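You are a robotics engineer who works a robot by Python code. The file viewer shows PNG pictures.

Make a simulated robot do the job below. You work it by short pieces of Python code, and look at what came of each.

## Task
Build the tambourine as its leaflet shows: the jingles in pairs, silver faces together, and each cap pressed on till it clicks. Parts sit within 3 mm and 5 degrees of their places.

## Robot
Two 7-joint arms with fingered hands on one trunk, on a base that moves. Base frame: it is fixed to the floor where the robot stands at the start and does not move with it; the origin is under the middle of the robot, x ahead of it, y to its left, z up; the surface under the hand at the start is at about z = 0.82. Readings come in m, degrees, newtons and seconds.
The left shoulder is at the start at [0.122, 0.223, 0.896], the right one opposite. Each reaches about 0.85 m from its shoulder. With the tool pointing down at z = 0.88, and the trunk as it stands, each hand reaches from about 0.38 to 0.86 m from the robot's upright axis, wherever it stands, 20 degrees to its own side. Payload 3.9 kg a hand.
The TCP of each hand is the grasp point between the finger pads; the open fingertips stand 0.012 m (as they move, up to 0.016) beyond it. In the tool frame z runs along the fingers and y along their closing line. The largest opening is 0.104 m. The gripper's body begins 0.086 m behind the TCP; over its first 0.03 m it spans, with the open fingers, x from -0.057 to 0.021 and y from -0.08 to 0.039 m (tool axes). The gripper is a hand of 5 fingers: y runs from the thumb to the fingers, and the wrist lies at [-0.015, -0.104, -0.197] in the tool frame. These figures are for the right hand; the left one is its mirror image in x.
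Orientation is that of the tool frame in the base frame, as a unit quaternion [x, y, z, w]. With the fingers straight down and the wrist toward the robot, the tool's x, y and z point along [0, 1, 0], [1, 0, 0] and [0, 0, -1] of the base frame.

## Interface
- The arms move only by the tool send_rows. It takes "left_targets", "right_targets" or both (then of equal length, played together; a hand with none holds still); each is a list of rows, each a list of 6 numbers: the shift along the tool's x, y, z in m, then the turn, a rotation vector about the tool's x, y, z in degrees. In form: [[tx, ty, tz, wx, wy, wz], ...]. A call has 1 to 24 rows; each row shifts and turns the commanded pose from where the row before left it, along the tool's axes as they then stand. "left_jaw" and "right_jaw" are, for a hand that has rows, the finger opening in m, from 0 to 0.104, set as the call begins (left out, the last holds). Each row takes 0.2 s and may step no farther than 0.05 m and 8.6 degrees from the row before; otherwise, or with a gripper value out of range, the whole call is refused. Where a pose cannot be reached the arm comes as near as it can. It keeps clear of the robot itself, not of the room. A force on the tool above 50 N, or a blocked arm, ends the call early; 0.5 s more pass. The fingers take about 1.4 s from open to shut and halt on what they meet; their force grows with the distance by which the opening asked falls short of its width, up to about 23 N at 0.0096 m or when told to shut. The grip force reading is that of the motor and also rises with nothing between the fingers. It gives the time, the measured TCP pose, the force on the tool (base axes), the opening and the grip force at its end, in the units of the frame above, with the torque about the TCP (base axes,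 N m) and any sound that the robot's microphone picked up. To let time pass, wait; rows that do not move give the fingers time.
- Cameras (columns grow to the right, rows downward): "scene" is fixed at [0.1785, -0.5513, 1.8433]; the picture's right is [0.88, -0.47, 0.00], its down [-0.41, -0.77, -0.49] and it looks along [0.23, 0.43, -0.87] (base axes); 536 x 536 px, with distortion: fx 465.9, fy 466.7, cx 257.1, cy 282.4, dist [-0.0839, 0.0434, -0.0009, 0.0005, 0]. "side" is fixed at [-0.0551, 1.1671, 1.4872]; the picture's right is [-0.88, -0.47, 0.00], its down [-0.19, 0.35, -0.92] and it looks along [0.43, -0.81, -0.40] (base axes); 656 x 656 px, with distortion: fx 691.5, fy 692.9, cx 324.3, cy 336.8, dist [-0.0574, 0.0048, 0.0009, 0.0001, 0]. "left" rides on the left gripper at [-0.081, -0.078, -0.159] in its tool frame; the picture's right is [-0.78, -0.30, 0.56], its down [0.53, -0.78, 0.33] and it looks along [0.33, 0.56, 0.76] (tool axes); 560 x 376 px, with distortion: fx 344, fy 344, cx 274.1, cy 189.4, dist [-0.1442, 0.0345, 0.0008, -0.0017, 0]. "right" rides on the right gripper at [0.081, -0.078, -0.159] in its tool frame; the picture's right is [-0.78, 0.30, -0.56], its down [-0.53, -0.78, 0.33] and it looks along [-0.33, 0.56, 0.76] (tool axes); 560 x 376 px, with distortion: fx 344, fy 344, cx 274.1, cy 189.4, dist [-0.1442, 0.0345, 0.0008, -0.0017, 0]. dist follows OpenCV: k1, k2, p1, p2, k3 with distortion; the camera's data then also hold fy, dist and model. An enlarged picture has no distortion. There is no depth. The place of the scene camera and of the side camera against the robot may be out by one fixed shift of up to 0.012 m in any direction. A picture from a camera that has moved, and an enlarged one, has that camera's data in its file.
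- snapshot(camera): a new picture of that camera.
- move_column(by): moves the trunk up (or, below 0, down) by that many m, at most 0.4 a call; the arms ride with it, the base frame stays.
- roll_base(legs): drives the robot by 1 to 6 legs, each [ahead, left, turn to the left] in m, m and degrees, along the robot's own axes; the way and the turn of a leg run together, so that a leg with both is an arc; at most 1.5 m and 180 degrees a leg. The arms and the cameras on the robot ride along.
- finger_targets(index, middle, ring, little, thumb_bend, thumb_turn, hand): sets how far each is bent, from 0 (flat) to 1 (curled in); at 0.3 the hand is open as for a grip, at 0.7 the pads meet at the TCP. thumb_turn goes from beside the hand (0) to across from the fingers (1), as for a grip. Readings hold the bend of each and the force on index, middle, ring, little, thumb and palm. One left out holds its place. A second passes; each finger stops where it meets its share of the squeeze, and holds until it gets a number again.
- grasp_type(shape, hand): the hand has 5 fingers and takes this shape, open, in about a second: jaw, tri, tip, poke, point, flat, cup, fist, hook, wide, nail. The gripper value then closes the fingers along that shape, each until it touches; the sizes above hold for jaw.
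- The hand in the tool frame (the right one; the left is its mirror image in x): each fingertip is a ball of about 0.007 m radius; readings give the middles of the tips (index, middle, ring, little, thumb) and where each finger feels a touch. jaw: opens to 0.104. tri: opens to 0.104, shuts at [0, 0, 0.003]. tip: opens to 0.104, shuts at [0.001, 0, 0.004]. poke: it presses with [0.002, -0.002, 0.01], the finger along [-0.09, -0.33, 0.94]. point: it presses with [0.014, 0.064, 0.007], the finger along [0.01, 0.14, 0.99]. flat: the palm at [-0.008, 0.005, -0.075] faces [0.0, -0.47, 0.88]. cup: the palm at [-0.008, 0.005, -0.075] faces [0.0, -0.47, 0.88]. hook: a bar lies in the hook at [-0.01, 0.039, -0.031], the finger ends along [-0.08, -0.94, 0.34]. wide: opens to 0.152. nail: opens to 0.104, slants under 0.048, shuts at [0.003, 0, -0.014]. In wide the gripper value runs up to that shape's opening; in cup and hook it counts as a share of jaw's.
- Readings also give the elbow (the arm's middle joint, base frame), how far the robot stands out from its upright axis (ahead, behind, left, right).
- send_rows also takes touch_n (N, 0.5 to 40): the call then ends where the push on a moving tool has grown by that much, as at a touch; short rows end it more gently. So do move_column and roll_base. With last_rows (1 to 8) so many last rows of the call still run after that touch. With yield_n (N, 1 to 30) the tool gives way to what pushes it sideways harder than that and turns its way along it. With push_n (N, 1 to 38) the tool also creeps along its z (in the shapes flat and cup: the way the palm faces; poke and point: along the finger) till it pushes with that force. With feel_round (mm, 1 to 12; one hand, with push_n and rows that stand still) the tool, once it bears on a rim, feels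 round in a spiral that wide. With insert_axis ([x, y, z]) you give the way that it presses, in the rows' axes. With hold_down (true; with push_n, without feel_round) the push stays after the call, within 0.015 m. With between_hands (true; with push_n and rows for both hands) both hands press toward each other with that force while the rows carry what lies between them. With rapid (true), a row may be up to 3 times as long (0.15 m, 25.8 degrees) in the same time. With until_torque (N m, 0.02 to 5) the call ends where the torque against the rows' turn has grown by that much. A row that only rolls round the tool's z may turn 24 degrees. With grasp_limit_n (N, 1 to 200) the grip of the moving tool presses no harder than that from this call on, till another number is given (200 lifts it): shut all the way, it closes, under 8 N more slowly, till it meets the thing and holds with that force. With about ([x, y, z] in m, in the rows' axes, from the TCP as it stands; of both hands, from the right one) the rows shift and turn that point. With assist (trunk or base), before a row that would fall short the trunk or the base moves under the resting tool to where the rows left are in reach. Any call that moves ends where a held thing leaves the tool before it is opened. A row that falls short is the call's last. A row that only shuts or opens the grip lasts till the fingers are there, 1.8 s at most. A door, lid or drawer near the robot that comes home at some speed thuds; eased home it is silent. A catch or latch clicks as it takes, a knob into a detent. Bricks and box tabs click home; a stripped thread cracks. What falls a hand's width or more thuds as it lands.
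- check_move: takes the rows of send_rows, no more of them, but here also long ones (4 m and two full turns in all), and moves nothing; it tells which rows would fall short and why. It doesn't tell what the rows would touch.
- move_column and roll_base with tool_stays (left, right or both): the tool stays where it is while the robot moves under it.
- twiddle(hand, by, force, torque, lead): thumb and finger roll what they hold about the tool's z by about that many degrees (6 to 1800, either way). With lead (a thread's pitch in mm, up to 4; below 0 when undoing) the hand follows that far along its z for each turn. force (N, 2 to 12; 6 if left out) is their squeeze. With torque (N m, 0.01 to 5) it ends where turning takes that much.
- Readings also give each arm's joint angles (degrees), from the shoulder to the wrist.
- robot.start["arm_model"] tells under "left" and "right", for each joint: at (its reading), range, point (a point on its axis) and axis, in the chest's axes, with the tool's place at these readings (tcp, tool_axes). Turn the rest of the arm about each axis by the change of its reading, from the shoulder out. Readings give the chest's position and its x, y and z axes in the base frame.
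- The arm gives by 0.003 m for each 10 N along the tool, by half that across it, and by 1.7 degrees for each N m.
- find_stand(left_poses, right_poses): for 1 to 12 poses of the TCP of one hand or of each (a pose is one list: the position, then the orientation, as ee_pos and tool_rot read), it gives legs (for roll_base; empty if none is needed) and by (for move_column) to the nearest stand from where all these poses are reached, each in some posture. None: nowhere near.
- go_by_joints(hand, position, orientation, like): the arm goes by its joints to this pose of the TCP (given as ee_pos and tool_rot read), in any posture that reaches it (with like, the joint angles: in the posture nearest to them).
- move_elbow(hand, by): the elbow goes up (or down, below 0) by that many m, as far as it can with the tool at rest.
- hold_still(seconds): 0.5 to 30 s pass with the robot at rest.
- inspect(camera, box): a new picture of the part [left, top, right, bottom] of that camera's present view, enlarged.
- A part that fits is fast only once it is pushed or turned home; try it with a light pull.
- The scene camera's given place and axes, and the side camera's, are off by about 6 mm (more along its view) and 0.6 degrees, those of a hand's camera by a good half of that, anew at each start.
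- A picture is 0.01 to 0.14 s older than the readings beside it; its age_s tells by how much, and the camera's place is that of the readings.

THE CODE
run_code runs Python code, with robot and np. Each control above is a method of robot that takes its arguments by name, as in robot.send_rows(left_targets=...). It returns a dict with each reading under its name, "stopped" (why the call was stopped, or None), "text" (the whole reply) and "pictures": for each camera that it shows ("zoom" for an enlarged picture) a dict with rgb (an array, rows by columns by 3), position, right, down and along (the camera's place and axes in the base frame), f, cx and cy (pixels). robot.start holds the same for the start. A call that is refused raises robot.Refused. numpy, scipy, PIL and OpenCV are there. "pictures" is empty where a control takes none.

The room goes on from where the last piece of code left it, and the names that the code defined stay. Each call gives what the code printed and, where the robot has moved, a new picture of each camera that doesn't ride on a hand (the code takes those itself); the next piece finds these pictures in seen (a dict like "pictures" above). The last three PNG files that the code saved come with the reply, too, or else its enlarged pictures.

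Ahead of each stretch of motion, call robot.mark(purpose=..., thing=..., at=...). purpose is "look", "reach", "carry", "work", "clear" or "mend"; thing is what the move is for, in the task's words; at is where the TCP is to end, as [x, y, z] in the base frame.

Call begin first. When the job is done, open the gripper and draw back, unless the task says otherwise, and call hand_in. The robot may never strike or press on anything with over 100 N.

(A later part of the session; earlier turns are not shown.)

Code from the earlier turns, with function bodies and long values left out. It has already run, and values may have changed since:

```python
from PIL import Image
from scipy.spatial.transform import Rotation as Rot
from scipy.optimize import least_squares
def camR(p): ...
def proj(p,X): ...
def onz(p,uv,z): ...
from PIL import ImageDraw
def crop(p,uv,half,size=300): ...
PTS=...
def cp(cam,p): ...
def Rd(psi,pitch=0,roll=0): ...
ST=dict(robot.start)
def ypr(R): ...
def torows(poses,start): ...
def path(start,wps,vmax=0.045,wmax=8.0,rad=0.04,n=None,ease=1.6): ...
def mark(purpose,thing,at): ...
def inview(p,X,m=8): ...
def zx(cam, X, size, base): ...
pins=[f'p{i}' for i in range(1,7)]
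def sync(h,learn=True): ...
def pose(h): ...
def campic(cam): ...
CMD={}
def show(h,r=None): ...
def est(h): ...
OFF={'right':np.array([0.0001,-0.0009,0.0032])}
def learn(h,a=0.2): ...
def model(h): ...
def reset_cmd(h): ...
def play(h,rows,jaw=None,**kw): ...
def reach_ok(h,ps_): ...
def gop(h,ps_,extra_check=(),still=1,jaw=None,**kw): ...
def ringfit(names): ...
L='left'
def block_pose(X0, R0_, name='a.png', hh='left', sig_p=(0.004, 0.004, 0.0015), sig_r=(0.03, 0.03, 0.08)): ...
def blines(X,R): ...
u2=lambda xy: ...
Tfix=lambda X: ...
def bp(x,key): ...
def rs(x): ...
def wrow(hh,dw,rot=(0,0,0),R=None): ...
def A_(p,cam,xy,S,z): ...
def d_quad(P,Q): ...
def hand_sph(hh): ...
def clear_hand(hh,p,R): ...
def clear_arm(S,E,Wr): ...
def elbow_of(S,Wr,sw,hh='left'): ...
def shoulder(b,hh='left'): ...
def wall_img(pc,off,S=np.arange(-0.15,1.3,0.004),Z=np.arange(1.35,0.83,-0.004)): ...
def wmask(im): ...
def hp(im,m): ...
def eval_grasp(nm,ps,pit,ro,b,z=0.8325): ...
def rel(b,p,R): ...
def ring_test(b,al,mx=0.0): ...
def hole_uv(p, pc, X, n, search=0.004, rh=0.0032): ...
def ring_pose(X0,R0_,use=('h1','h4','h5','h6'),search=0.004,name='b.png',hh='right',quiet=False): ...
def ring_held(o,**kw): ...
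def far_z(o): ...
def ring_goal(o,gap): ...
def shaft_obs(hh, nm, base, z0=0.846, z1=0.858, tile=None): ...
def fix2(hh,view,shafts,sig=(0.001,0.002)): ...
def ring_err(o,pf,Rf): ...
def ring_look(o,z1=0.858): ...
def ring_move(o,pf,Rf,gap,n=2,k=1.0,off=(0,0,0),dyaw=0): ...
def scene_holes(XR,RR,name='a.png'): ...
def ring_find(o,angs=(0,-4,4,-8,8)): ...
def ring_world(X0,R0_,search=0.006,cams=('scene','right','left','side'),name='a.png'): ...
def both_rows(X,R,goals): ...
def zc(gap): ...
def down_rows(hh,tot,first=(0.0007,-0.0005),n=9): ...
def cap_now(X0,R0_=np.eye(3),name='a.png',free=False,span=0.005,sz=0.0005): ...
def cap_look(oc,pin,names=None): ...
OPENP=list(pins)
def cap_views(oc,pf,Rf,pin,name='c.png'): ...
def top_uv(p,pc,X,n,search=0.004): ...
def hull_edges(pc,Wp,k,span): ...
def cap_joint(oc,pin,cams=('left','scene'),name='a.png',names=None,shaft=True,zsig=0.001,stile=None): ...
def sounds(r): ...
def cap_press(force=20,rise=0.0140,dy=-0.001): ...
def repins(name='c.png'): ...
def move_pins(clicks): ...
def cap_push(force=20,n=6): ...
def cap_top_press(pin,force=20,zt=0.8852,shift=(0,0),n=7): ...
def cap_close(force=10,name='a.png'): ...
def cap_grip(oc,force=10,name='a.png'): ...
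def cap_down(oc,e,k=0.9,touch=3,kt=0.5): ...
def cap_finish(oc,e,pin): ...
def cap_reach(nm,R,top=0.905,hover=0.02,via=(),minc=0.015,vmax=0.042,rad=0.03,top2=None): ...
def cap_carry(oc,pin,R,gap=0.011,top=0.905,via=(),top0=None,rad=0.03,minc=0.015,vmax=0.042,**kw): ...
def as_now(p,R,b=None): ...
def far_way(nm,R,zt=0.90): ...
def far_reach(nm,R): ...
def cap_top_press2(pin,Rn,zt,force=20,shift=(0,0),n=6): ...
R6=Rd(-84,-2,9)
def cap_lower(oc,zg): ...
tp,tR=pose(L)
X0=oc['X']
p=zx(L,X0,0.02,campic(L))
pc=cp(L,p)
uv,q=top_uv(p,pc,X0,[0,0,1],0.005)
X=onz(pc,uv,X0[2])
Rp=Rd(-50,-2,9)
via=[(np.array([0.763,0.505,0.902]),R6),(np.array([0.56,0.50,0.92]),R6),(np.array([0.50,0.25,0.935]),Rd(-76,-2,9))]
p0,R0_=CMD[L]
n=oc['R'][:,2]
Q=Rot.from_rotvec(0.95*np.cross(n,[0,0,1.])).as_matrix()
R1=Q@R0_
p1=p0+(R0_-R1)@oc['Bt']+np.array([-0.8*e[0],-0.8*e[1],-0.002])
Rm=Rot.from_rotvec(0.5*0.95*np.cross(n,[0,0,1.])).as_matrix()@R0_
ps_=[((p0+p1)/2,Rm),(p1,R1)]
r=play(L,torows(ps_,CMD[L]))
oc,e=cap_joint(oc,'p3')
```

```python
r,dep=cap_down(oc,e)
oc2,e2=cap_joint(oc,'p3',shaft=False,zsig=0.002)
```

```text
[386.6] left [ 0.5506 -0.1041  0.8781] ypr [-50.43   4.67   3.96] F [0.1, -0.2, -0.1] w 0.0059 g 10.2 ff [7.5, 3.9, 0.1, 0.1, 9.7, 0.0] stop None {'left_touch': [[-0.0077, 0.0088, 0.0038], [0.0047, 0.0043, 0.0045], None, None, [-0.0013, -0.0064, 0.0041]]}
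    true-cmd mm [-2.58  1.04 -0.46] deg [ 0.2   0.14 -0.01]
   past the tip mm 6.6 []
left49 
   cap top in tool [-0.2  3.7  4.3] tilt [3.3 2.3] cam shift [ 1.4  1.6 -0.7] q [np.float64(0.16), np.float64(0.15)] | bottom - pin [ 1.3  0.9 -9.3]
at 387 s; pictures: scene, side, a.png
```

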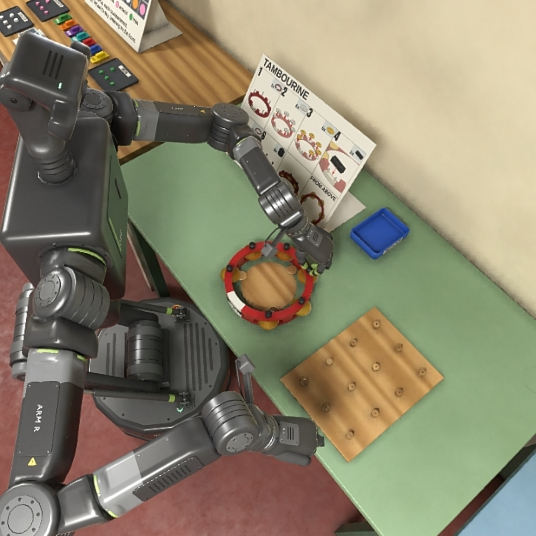

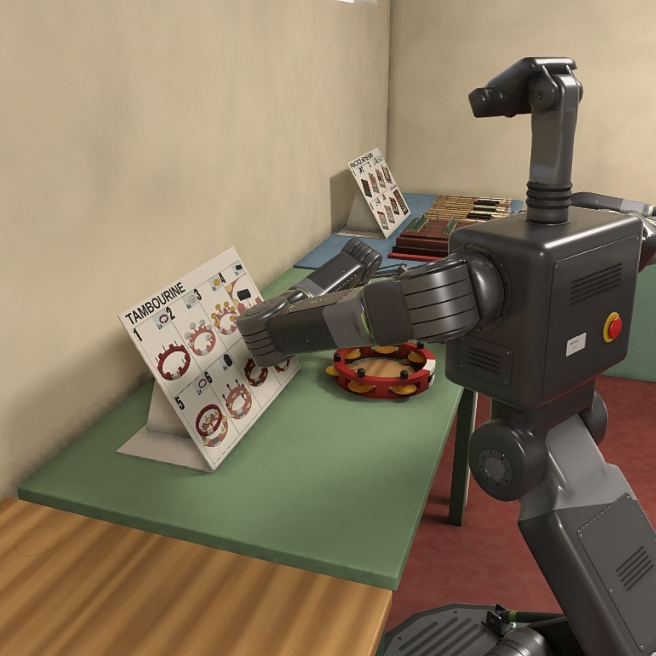

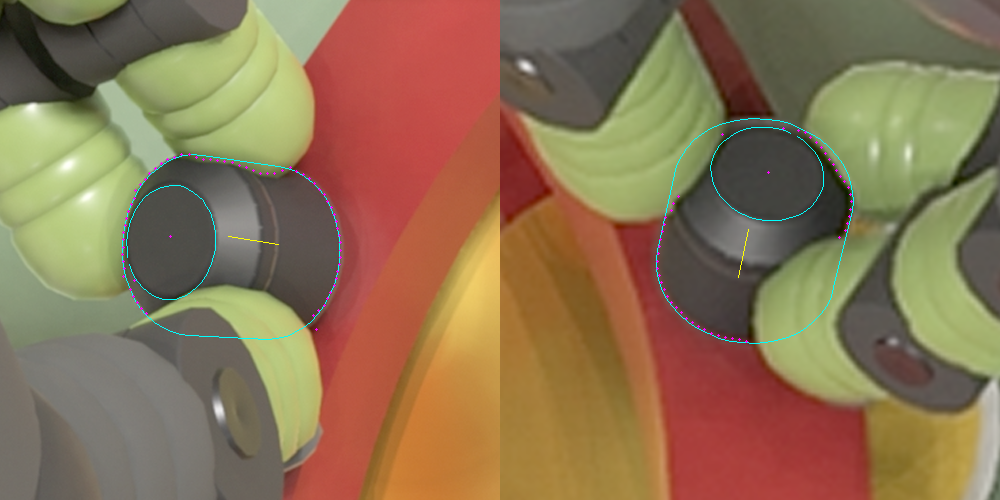

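```python
OFF[L]=est(L)[0]-CMD[L][0]
ok=cap_top_press2('p3',Rd(-50,0.5,1.5),zt=est(L)[0][2]+0.0078,shift=(0,0)); print(ok)
```

```text
[388.5] left [ 0.5519 -0.1045  0.886 ] ypr [-50.35   0.38   1.41] F [-0.1, -1.1, -0.2] w 0.0154 g 0.0 ff [0.1, 0.0, 0.0, 0.0, 0.0, 0.0] stop None {}
    true-cmd mm [-0.21  0.72  0.82] deg [-0.08 -0.06 -0.04]
   cap - pin [-0.5 -2.1  0. ] in tool [-3.1  3.1 12. ] 0.16
[389.8] left [ 0.5515 -0.1038  0.8875] ypr [-50.33   0.48   1.51] F [0.4, -0.8, 2.2] w 0.0001 g 4.7 ff [3.5, 0.0, 0.1, 0.0, 0.0, 0.0] stop None {'left_touch': [[-0.005, 0.002, 0.0072], None, None, None, None]}
    true-cmd mm [-0.59  1.36  2.32] deg [ 0.06 -0.06 -0.02]
[391.2] left [ 0.5514 -0.1039  0.8852] ypr [-50.47   0.06   1.52] F [0.4, 0.4, 20.3] w 0.0001 g 4.4 ff [4.4, 5.8, 0.0, 0.1, 18.5, 0.1] stop None {'left_touch': [[-0.0046, 0.0028, 0.008], [0.0053, 0.0001, 0.0079], None, None, [-0.0009, -0.005, 0.0091]], 'heard': 'snap'}
    true-cmd mm [-0.02  0.95  0.07] deg [ 0.04  0.05 -0.05]
   down 1.5 ['heard: snap'] [0.04, 0.04, -0.03] [-0.01, 1.24, 15.06]
True
at 391 s; pictures: scene, side, 1541_zoom.png
```

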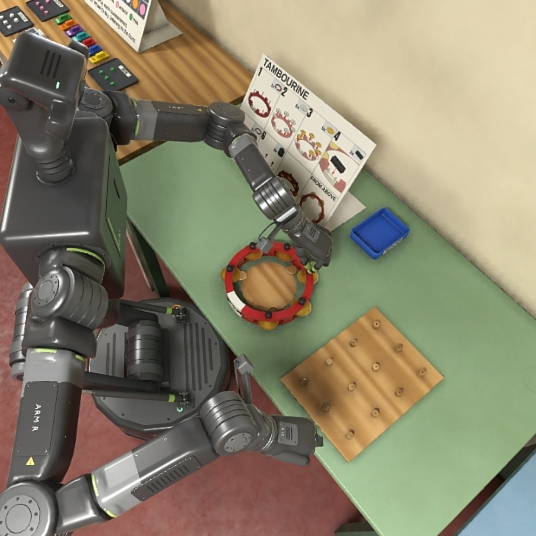

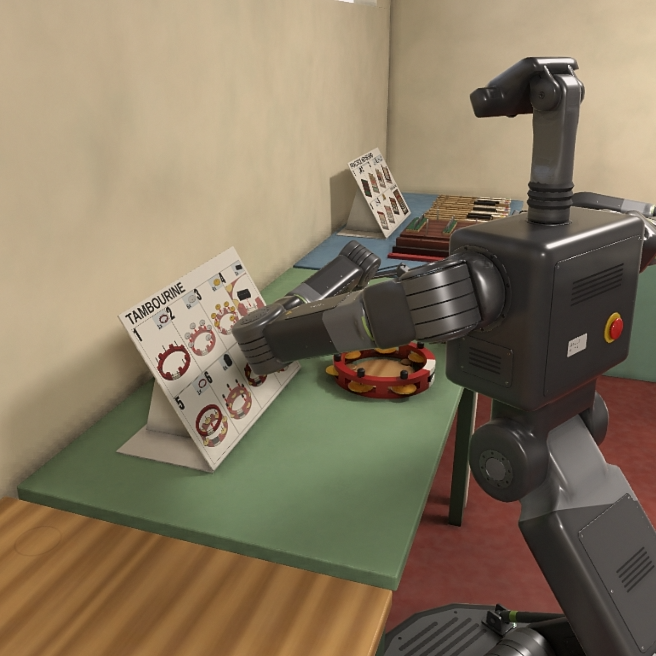

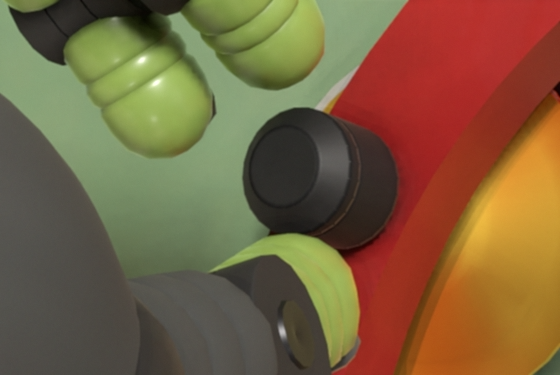

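```python
OPENP.remove('p3'); CMD[L]=(CMD[L][0]-[0,0,0.002],CMD[L][1])
p=model(L); R1=CMD[L][1]; goal=np.array([0.47,0.17,0.97]); Rg=Rd(-72)
ps_=path((p,R1),[(np.r_[p[:2],0.935],R1),(goal,Rg)],vmax=0.04,wmax=8,rad=0.03,ease=2.2)
c=np.min([clear_hand(L,q,Q)[:2] for q,Q in ps_],0); print(c.round(3),len(ps_)); assert c.min()>0.02
mark('clear','tambourine',goal)
gop(L,ps_,jaw=0.05); reset_cmd(L)
C=np.r_[ringfit(pins)[0],0.85]
ims=[]
for cam,n in(('scene','a.png'),('side','b.png'),('left','c.png')):
    try:
        p=zx(cam,C,0.135,campic(cam)); im=Image.fromarray((255*(p['rgb']/255.)**0.8).astype(np.uint8)); im=im.resize((int(im.width*1.6),int(im.height*1.6)),Image.LANCZOS); im.save(n)
    except Exception as ex: print(cam,ex)
```

```text
[0.103 0.322] 11
[394.7] left [0.4699 0.1701 0.9699] ypr [-71.67   0.4   -0.02] F [0.4, 0.9, -1.0] w 0.0488 g 0.2 ff [0.0, 0.0, 0.1, 0.0, 0.0, 0.0] stop None {}
    true-cmd mm [-0.11  0.09 -0.08] deg [0.38 0.15 0.33]
    rows 12 err mm [ 0.5 -0.5 -1.6]
at 395 s; pictures: scene, side, a.png, b.png, c.png
```

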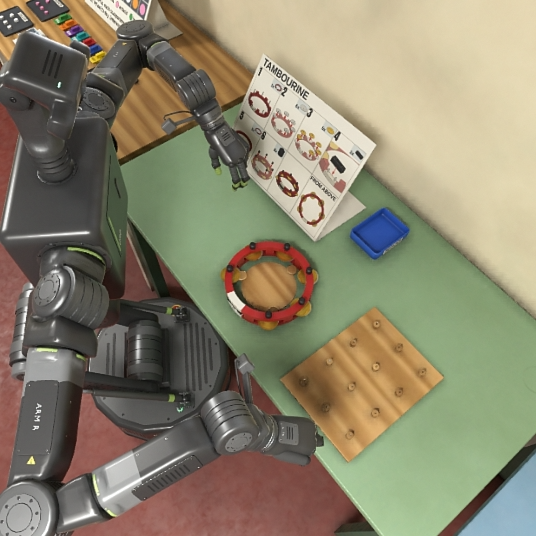

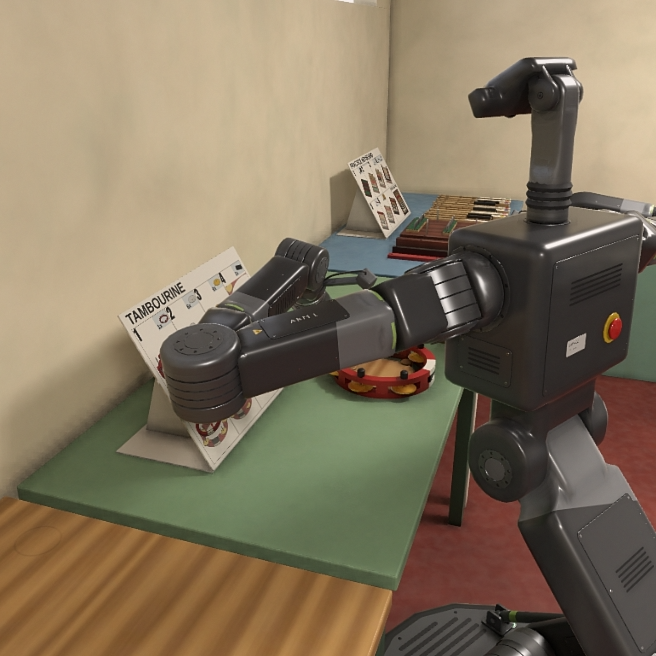

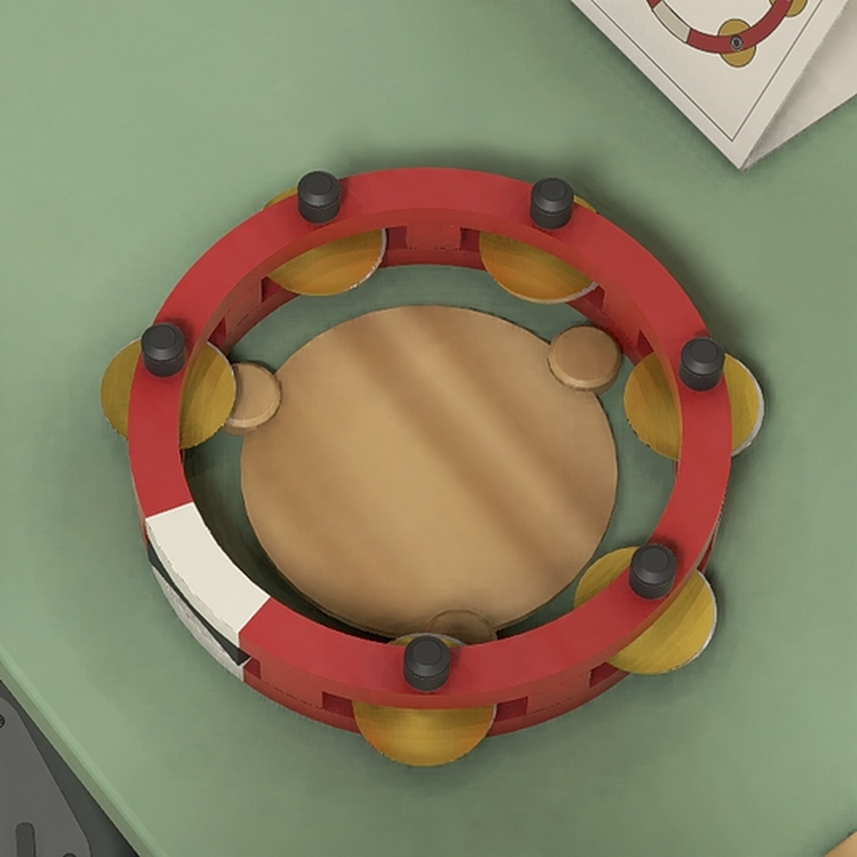

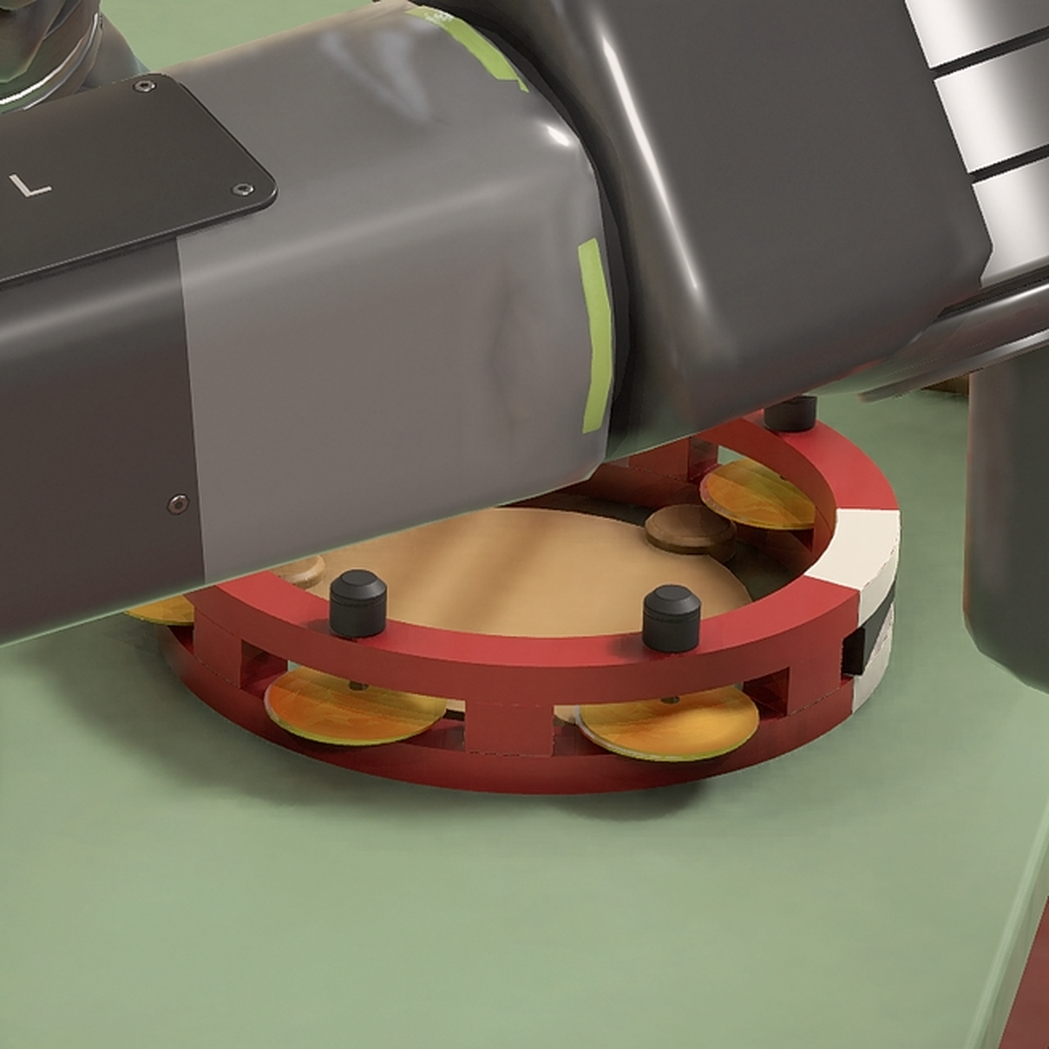

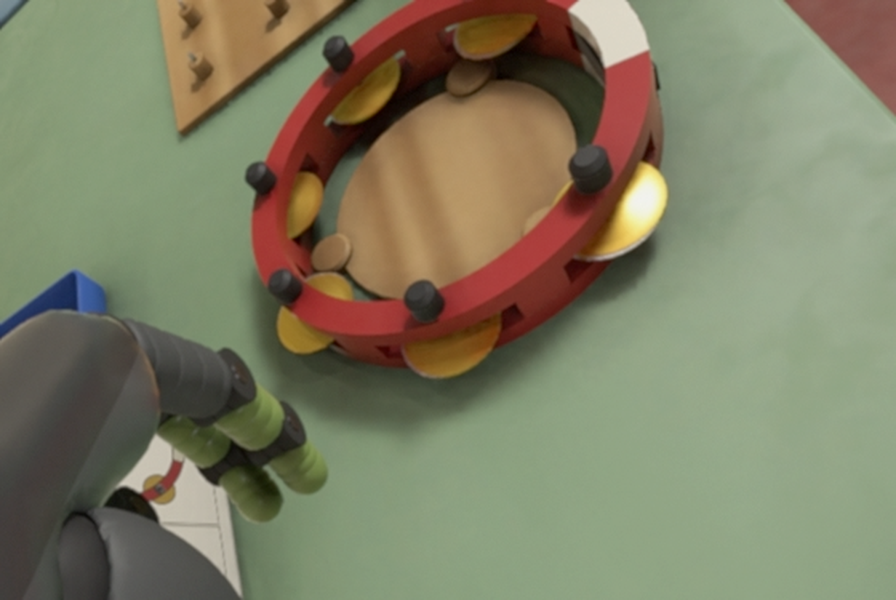

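```python
tiles={}
for cam in('scene','side','left','right'):
    base=campic(cam); b=cp(cam,base); row=[]
    for nm in pins:
        X=np.r_[PTS[nm][:2],0.853]
        if not inview(b,X): continue
        try: p=zx(cam,X,0.04,base)
        except Exception as ex: print(cam,nm,ex); continue
        pc=cp(cam,p); k=p['f']/((X-pc['position'])@camR(pc)[:,2]); c,s=crop(dict(rgb=(255*(p['rgb']/255.)**0.8).astype(np.uint8)),proj(pc,X)[0],0.036*k,400)
        im=Image.fromarray(c); ImageDraw.Draw(im).text((4,4),cam+' '+nm,fill=(255,255,0)); row.append(np.array(im))
        if cam=='scene':
            T=np.r_[PTS[nm][:2],0.874]; p=zx(cam,T,0.012,base); pc=cp(cam,p); uv,q=top_uv(p,pc,T,[0,0,1],0.005); print(nm,'cap top - nominal mm',((onz(pc,uv,0.874)-T)*1000).round(1),round(q,2))
    tiles[cam]=row
def grid(l,n):
    l=l+[np.zeros_like(l[0])]*(-len(l)%n); return np.concatenate([np.concatenate(l[i:i+n],1) for i in range(0,len(l),n)],0)
Image.fromarray(grid(tiles['scene'],3)).save('a.png'); Image.fromarray(grid(tiles['left']+tiles['side']+tiles['right'],4)).save('b.png')
p=robot.inspect(camera='scene',box=[215,50,385,245])['pictures']['zoom']; Image.fromarray(p['rgb']).resize((p['rgb'].shape[1]*2,p['rgb'].shape[0]*2),Image.LANCZOS).save('c.png')
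```

```text
p1 cap top - nominal mm [-0.1 -0.9  0. ] 0.16
p2 cap top - nominal mm [-0.2 -1.4  0. ] 0.15
p3 cap top - nominal mm [ 0.1 -1.7  0. ] 0.15
p4 cap top - nominal mm [ 0.7 -1.5  0. ] 0.16
p5 cap top - nominal mm [ 0.8 -1.2  0. ] 0.15
p6 cap top - nominal mm [ 0.3 -1.1  0. ] 0.15
at 395 s; pictures: a.png, b.png, c.png
```

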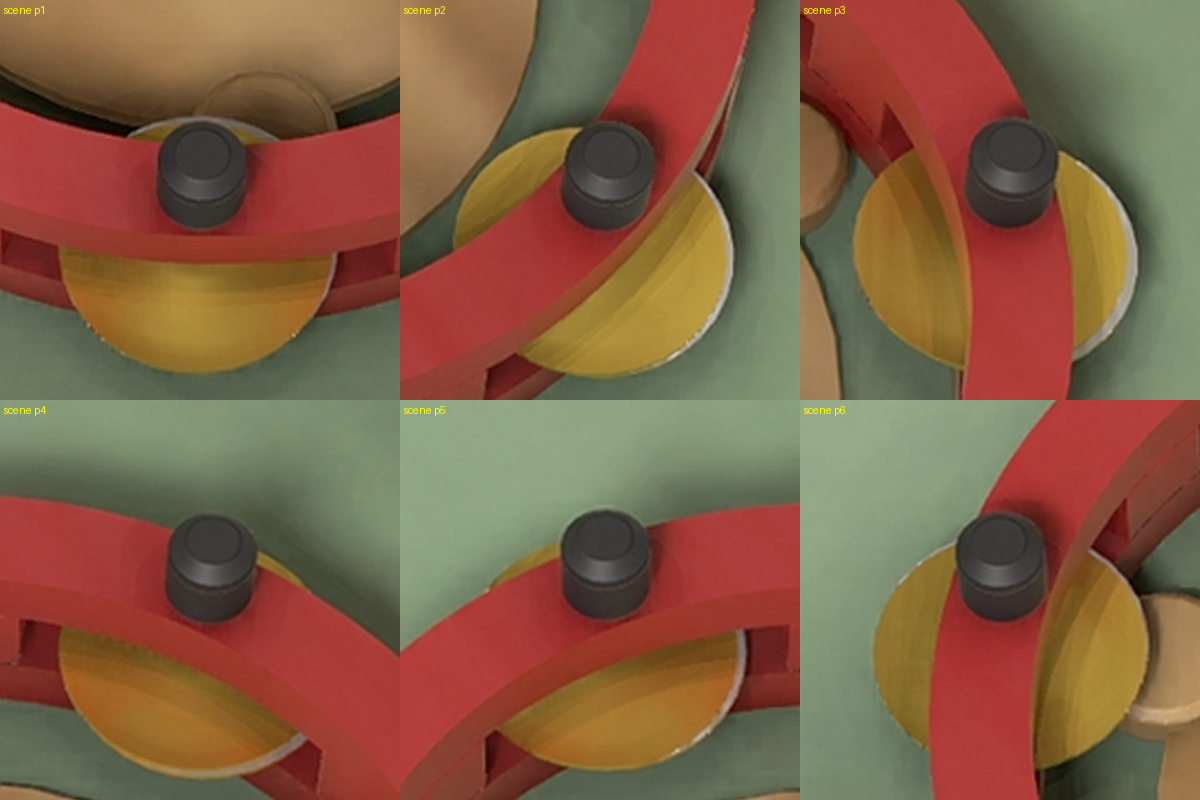

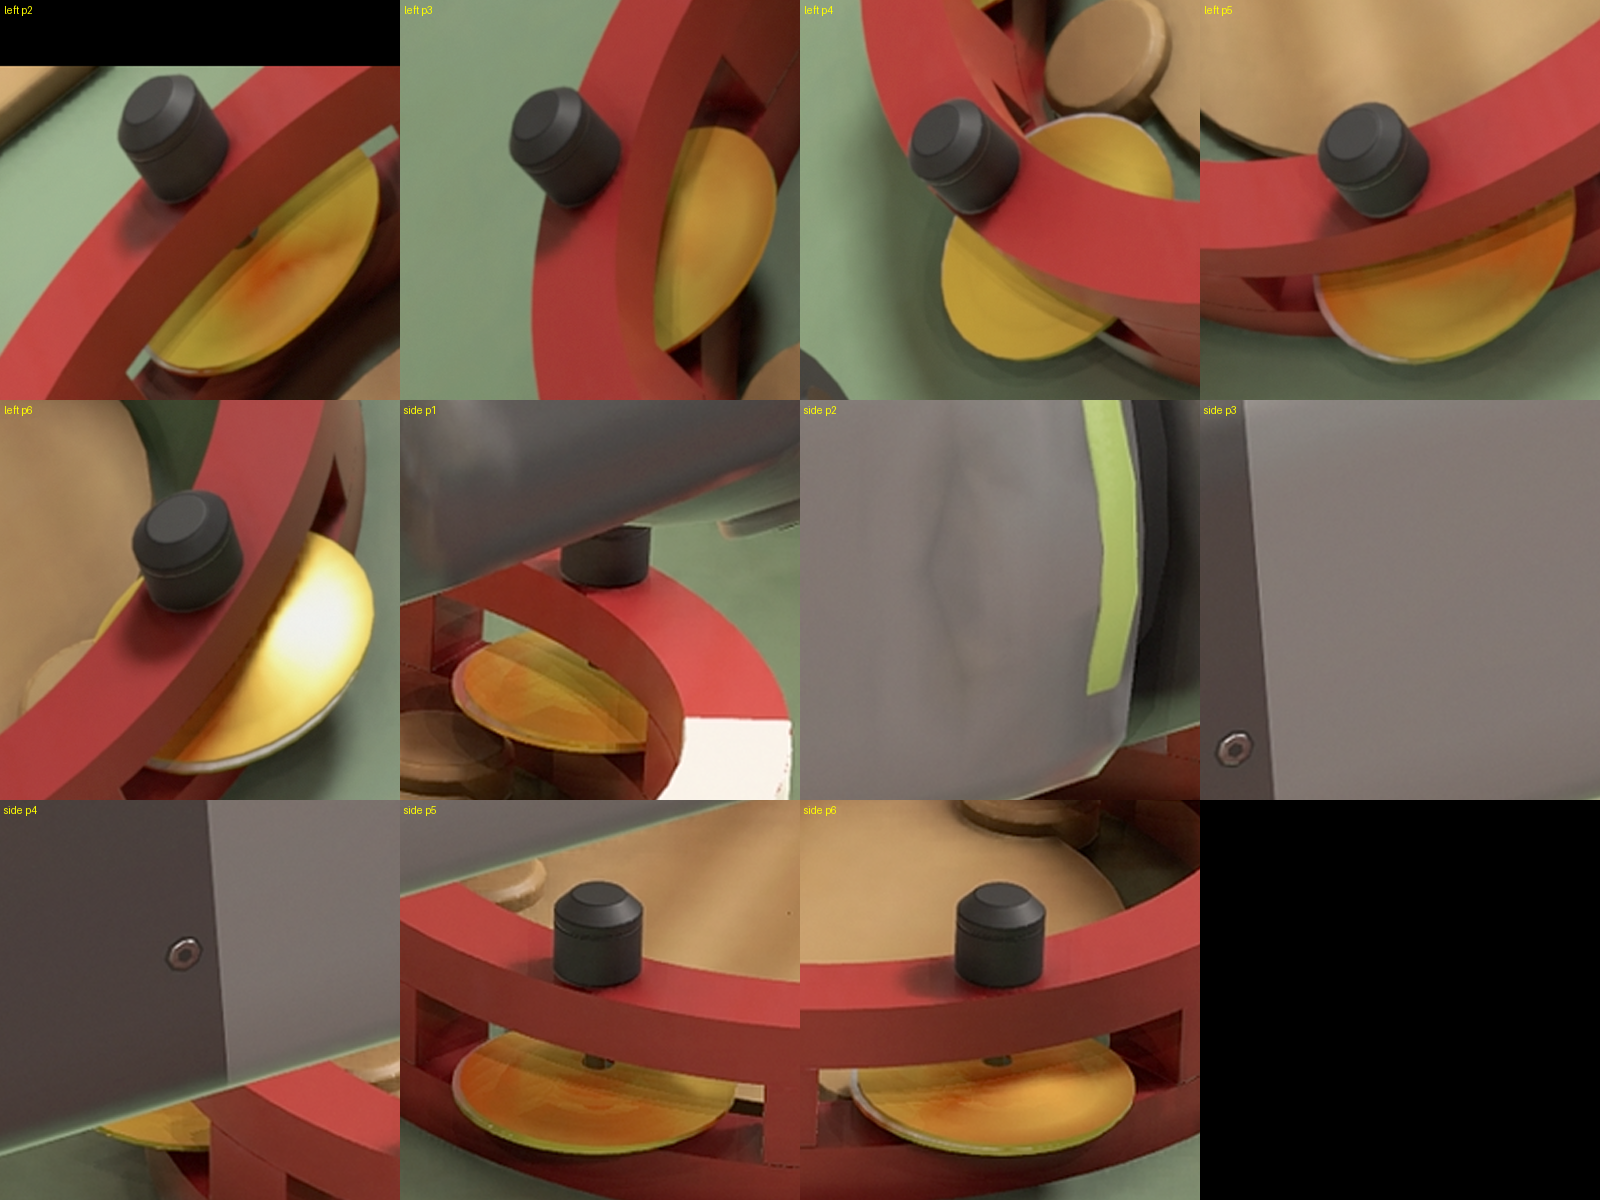

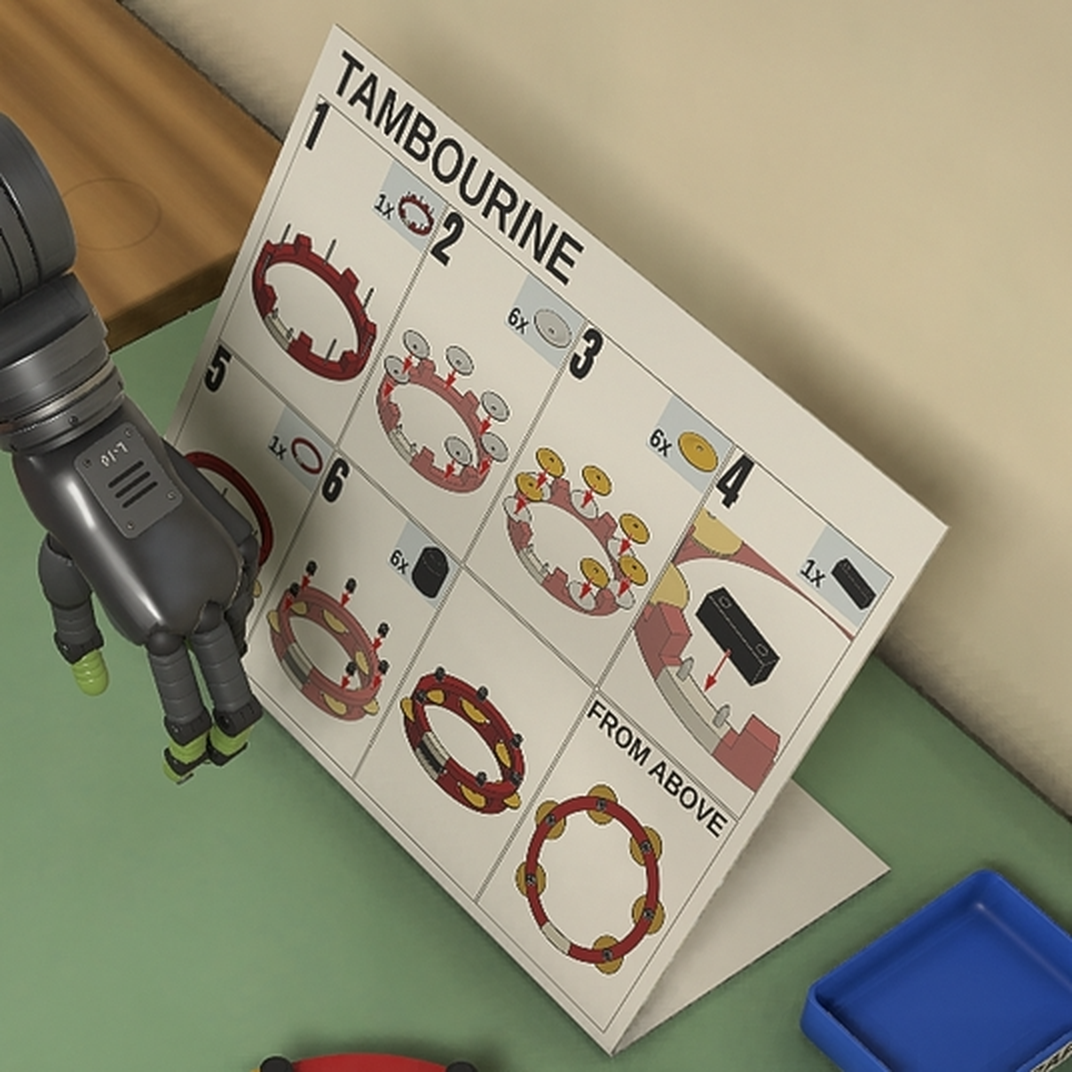

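```python
from scipy.ndimage import map_coordinates, gaussian_filter
sft=np.array([0.0003,-0.001,0])
def goldness(rgb):
    a=gaussian_filter(rgb.astype(float),(0.8,0.8,0)); r_,g_,b_=a[...,0],a[...,1],a[...,2]; s=r_+g_+b_+1
    return ((g_-b_)/s>0.12)&(r_>g_*0.98)&(g_/(r_+1)>0.45)&(r_>95), (r_>1.9*g_)
out=[]
zj=globals().get('ZJ',None)
bases={c:campic(c) for c in('scene','left','side')}
for nm in pins:
    X0=np.r_[PTS[nm][:2],0.836]+sft; V=[]
    for cam in bases:
        if cam=='side' and nm not in('p1','p5','p6'): continue
        if not inview(cp(cam,bases[cam]),X0): continue
        p=zx(cam,X0,0.035,bases[cam]); pc=cp(cam,p); k=p['f']/((X0-pc['position'])@camR(pc)[:,2]); G,Rd_=goldness(p['rgb']); V.append((cam,p,pc,k,G,Rd_))
    th=np.linspace(0,2*np.pi,120,endpoint=False)
    def circ(x): 
        Rr=Rot.from_rotvec([x[3],x[4],0]).as_matrix(); return X0+x[:3]+(np.c_[np.cos(th),np.sin(th),0*th]*(0.025+x[5]))@Rr.T
    x=np.zeros(6)
    for span in(0.004,0.002,0.0015):
        ob=[]
        for cam,p,pc,k,G,Rd_ in V:
            W=circ(x); w=proj(pc,W); t=np.roll(w,-1,0)-np.roll(w,1,0); N=np.c_[t[:,1],-t[:,0]]; N/=np.linalg.norm(N,axis=1)[:,None]; N*=np.sign(((w-w.mean(0))*N).sum(1))[:,None]
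            # rim points that the upper ring does not hide
            C2=ringfit(pins)[0]; ss=np.arange(-span*k,span*k,0.5)
            for i in range(len(th)):
                d=pc['position']-W[i]; hid=False
                for z in np.linspace(W[i][2]+0.003,0.860,8):
                    q=W[i]+d*(z-W[i][2])/d[2]; rr=np.linalg.norm(q[:2]-C2[:2]); R_=np.linalg.norm(PTS[nm][:2]-C2[:2])
                    if z>0.845 and abs(rr-R_)<0.013: hid=True
                if hid: continue
                g=map_coordinates(G.astype(float),[w[i,1]+ss*N[i,1],w[i,0]+ss*N[i,0]],order=1,mode='constant')>0.5
                if g[:2].all() and not g[-2:].any(): j=np.argmin(g); ob.append((pc,k,i,w[i]+ss[j]*N[i],N[i],cam))
        def rs(x):
            W=circ(x); return np.r_[[(proj(pc,W[i])[0]-E)@N/k/0.0003 for pc,k,i,E,N,cam in ob],x[:3]/0.003,x[3:5]/0.2,x[5]/0.0003]
        x=least_squares(rs,x,x_scale=0.001,loss='cauchy').x
    print(nm,'offset mm',(x[:3]*1000).round(1),'tilt deg',np.degrees(np.hypot(x[3],x[4])).round(1),'dR',round(x[5]*1000,1),{c:sum(o[5]==c for o in ob) for c in bases})
    for cam,p,pc,k,G,Rd_ in V:
        c0=proj(pc,X0)[0]; c,s=crop(dict(rgb=p['rgb']),c0,0.032*k,330); im=Image.fromarray(c); d=ImageDraw.Draw(im)
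        for u,v in (proj(pc,circ(x))[::2]-c0)*s+165: d.ellipse([u-1,v-1,u+1,v+1],fill=(0,255,255))
        d.text((3,3),cam+nm,fill=(255,255,0)); out.append(np.array(im))
Image.fromarray(grid(out,5)).save('a.png')
```

```text
p1 offset mm [-1.3 -0.4 -0.3] tilt deg 4.5 dR 0.3 {'scene': 54, 'left': 0, 'side': 43}
p2 offset mm [-2.4 -0.6  0.7] tilt deg 2.1 dR 0.5 {'scene': 67, 'left': 53, 'side': 0}
p3 offset mm [-1.7  0.   1.1] tilt deg 3.2 dR 0.2 {'scene': 71, 'left': 48, 'side': 0}
p4 offset mm [-1.  -0.3  0.1] tilt deg 1.2 dR -0.0 {'scene': 44, 'left': 71, 'side': 0}
p5 offset mm [-1.  -0.2 -0.6] tilt deg 4.2 dR -0.2 {'scene': 46, 'left': 52, 'side': 45}
p6 offset mm [ 0.3  0.2 -0.7] tilt deg 1.8 dR 0.4 {'scene': 66, 'left': 19, 'side': 68}
at 395 s; pictures: a.png
```

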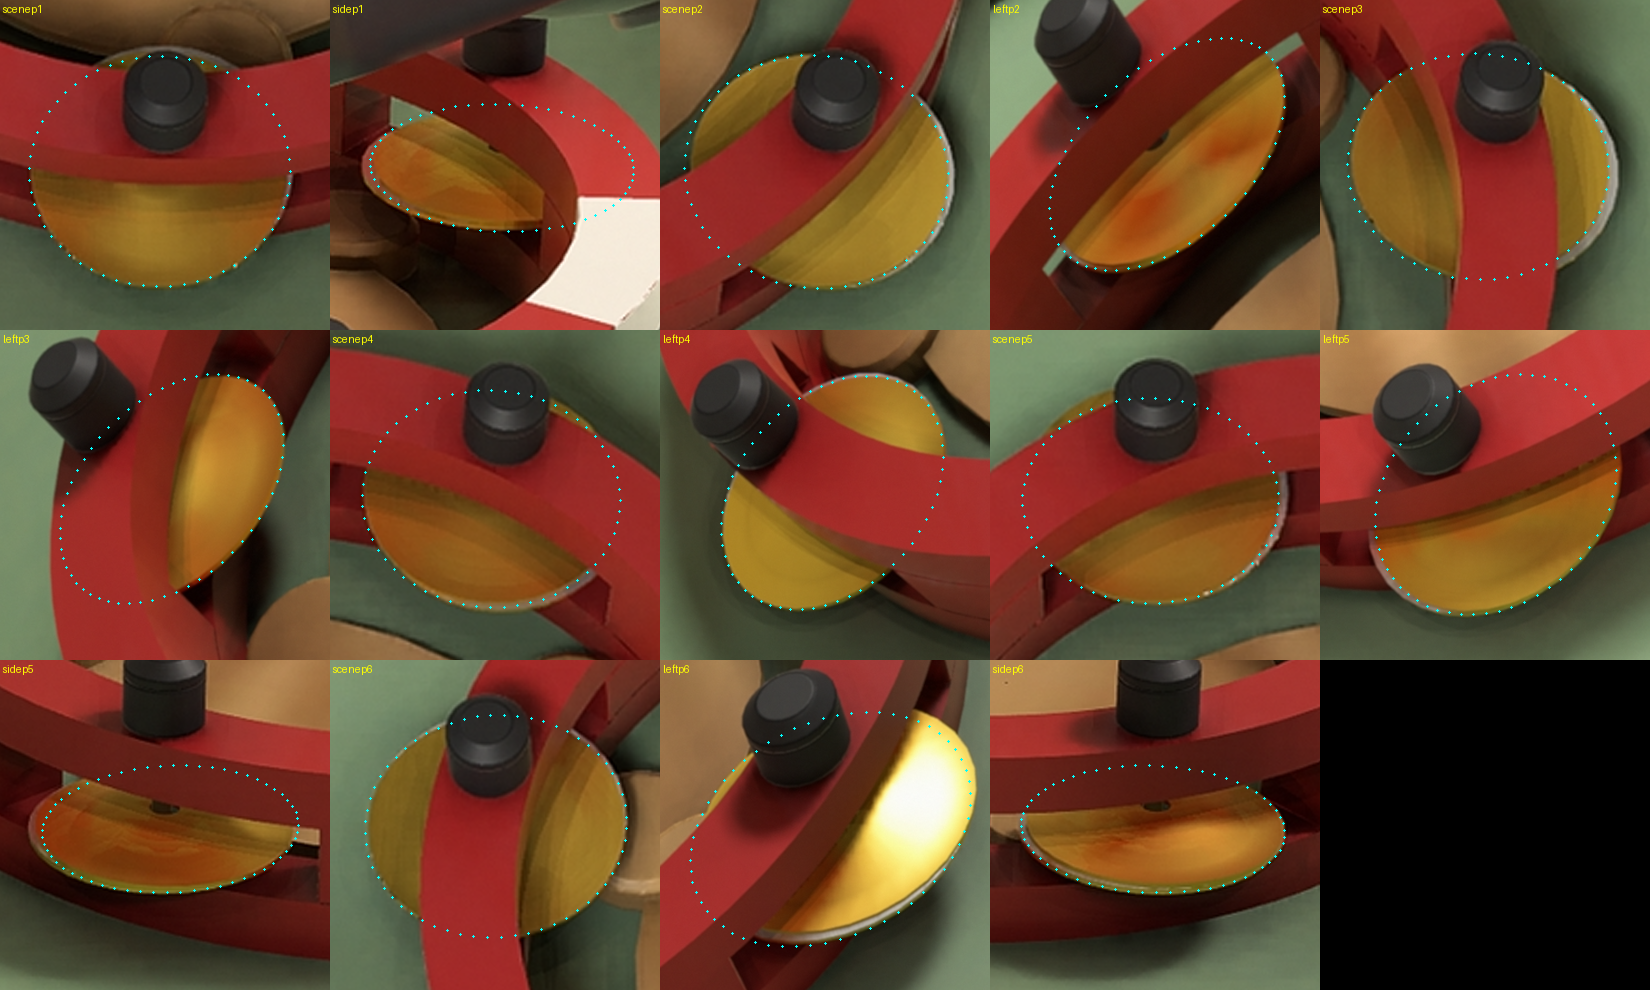

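```python
out=[]; C2=ringfit(pins)[0]
for nm in pins:
    X0=np.r_[PTS[nm][:2],0.836]+sft; V=[]
    for cam in bases:
        if cam=='side' and nm not in('p1','p5','p6'): continue
        if not inview(cp(cam,bases[cam]),X0): continue
        p=zx(cam,X0,0.035,bases[cam]); pc=cp(cam,p); k=p['f']/((X0-pc['position'])@camR(pc)[:,2]); V.append((cam,p,pc,k,gaussian_filter(p['rgb'].astype(float),(0.7,0.7,0))))
    th=np.linspace(0,2*np.pi,180,endpoint=False); R_=np.linalg.norm(PTS[nm][:2]-C2[:2])
    def circ(x): 
        Rr=Rot.from_rotvec([x[0],x[1],0]).as_matrix(); return X0+(np.c_[np.cos(th),np.sin(th),0*th]*(0.025+x[2]))@Rr.T
    x=np.zeros(3+2*len(V))
    for span in(0.003,0.0018,0.0012):
        ob=[]
        for vi,(cam,p,pc,k,A) in enumerate(V):
            W=circ(x); w=proj(pc,W)+x[3+2*vi:5+2*vi]*k; t=np.roll(w,-1,0)-np.roll(w,1,0); N=np.c_[t[:,1],-t[:,0]]; N/=np.linalg.norm(N,axis=1)[:,None]; N*=np.sign(((w-w.mean(0))*N).sum(1))[:,None]
            ss=np.arange(-span*k,span*k,0.25)
            for i in range(len(th)):
                d=pc['position']-W[i]; hid=False
                for z in np.linspace(0.849,0.860,5):
                    q=W[i]+d*(z-W[i][2])/d[2]
                    if abs(np.linalg.norm(q[:2]-C2[:2])-R_)<0.0115: hid=True
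                q=W[i]+d*(0.868-W[i][2])/d[2]
                if hid or np.linalg.norm(q[:2]-X0[:2])<0.012: continue
                c=np.array([map_coordinates(A[...,j],[w[i,1]+ss*N[i,1],w[i,0]+ss*N[i,0]],order=1,mode='nearest') for j in range(3)]).T
                f=(0.5*(c[:,0]+c[:,1])-c[:,2])   # yellowness
                g=-np.gradient(gaussian_filter(f,1.5)); m=g.max()
                if m<0.8 or f[0]<35: continue
                pk=[j for j in range(1,len(g)-1) if g[j]>=g[j-1] and g[j]>=g[j+1] and g[j]>0.6*m]
                if pk: ob.append((vi,i,w[i]+ss[pk[0]]*N[i],N[i]))
        vi_=np.array([o[0] for o in ob]); ii=np.array([o[1] for o in ob]); E=np.array([o[2] for o in ob]); NN=np.array([o[3] for o in ob])
        def rs(x):
            W=circ(x); r_=[]
            for vi,(cam,p,pc,k,A) in enumerate(V):
                m=vi_==vi; r_.append(((proj(pc,W[ii[m]])+x[3+2*vi:5+2*vi]*k-E[m])*NN[m]).sum(1)/k/0.00015)
            return np.r_[np.concatenate(r_),x[:2]/0.3,x[2]/0.0002,x[3:]/0.003]
        s_=least_squares(rs,x,x_scale=0.001,loss='cauchy'); x=s_.x
    print(nm,'tilt deg',np.degrees(x[:2]).round(1),np.degrees(np.hypot(*x[:2])).round(1),'dR',round(x[2]*1000,2),'shifts',(x[3:]*1000).round(1),np.bincount(vi_))
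    for vi,(cam,p,pc,k,A) in enumerate(V):
        c0=proj(pc,X0)[0]; c,s=crop(dict(rgb=p['rgb']),c0,0.032*k,330); im=Image.fromarray(c); d=ImageDraw.Draw(im)
        for u,v in (proj(pc,circ(x))[::3]+x[3+2*vi:5+2*vi]*k-c0)*s+165: d.ellipse([u-1,v-1,u+1,v+1],fill=(0,255,255))
        for u,v in (E[vi_==vi]-c0)*s+165: d.point([u,v],fill=(255,0,255))
        d.text((3,3),cam+nm,fill=(255,255,0)); out.append(np.array(im))
Image.fromarray(grid(out,5)).save('a.png')
```

```text
p1 tilt deg [-0.4 -2.9] 2.9 dR -0.08 shifts [-1.   0.6  1.2  1.1] [85 84]
p2 tilt deg [-0.  -1.5] 1.5 dR 0.01 shifts [-1.3  0.9  2.3 -2.1] [112  96]
p3 tilt deg [-1.1 -0.5] 1.2 dR 0.0 shifts [-1.1 -0.2  1.5 -1.1] [112  80]
p4 tilt deg [-0.5 -1.3] 1.4 dR 0.09 shifts [-0.5 -0.3  1.1 -0.7] [ 75 115]
p5 tilt deg [-2.6  0.3] 2.6 dR 0.22 shifts [-1.1 -0.1  1.4 -0.9 -0.4  0.6] [ 75  87 118]
p6 tilt deg [-0.2  0.3] 0.3 dR 0.01 shifts [ 0.2  0.1  1.3 -1.5  0.  -0.1] [114  85 120]
at 395 s; pictures: a.png
```

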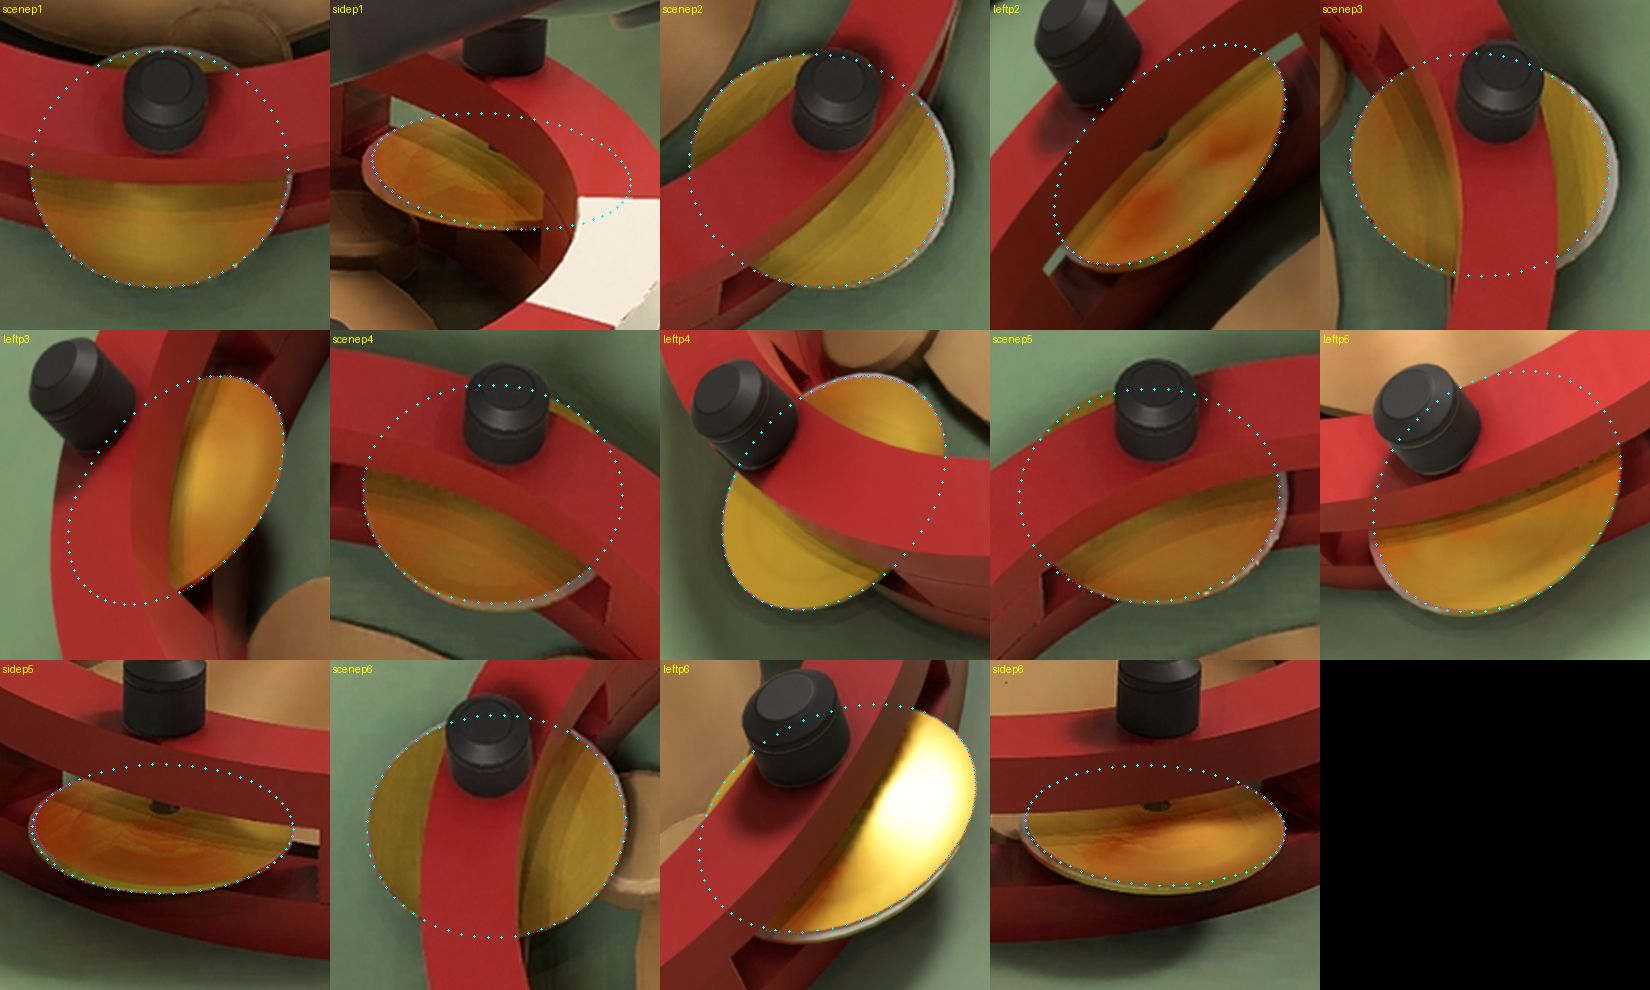

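Request:
hand_in()

```text
Handed in.
```

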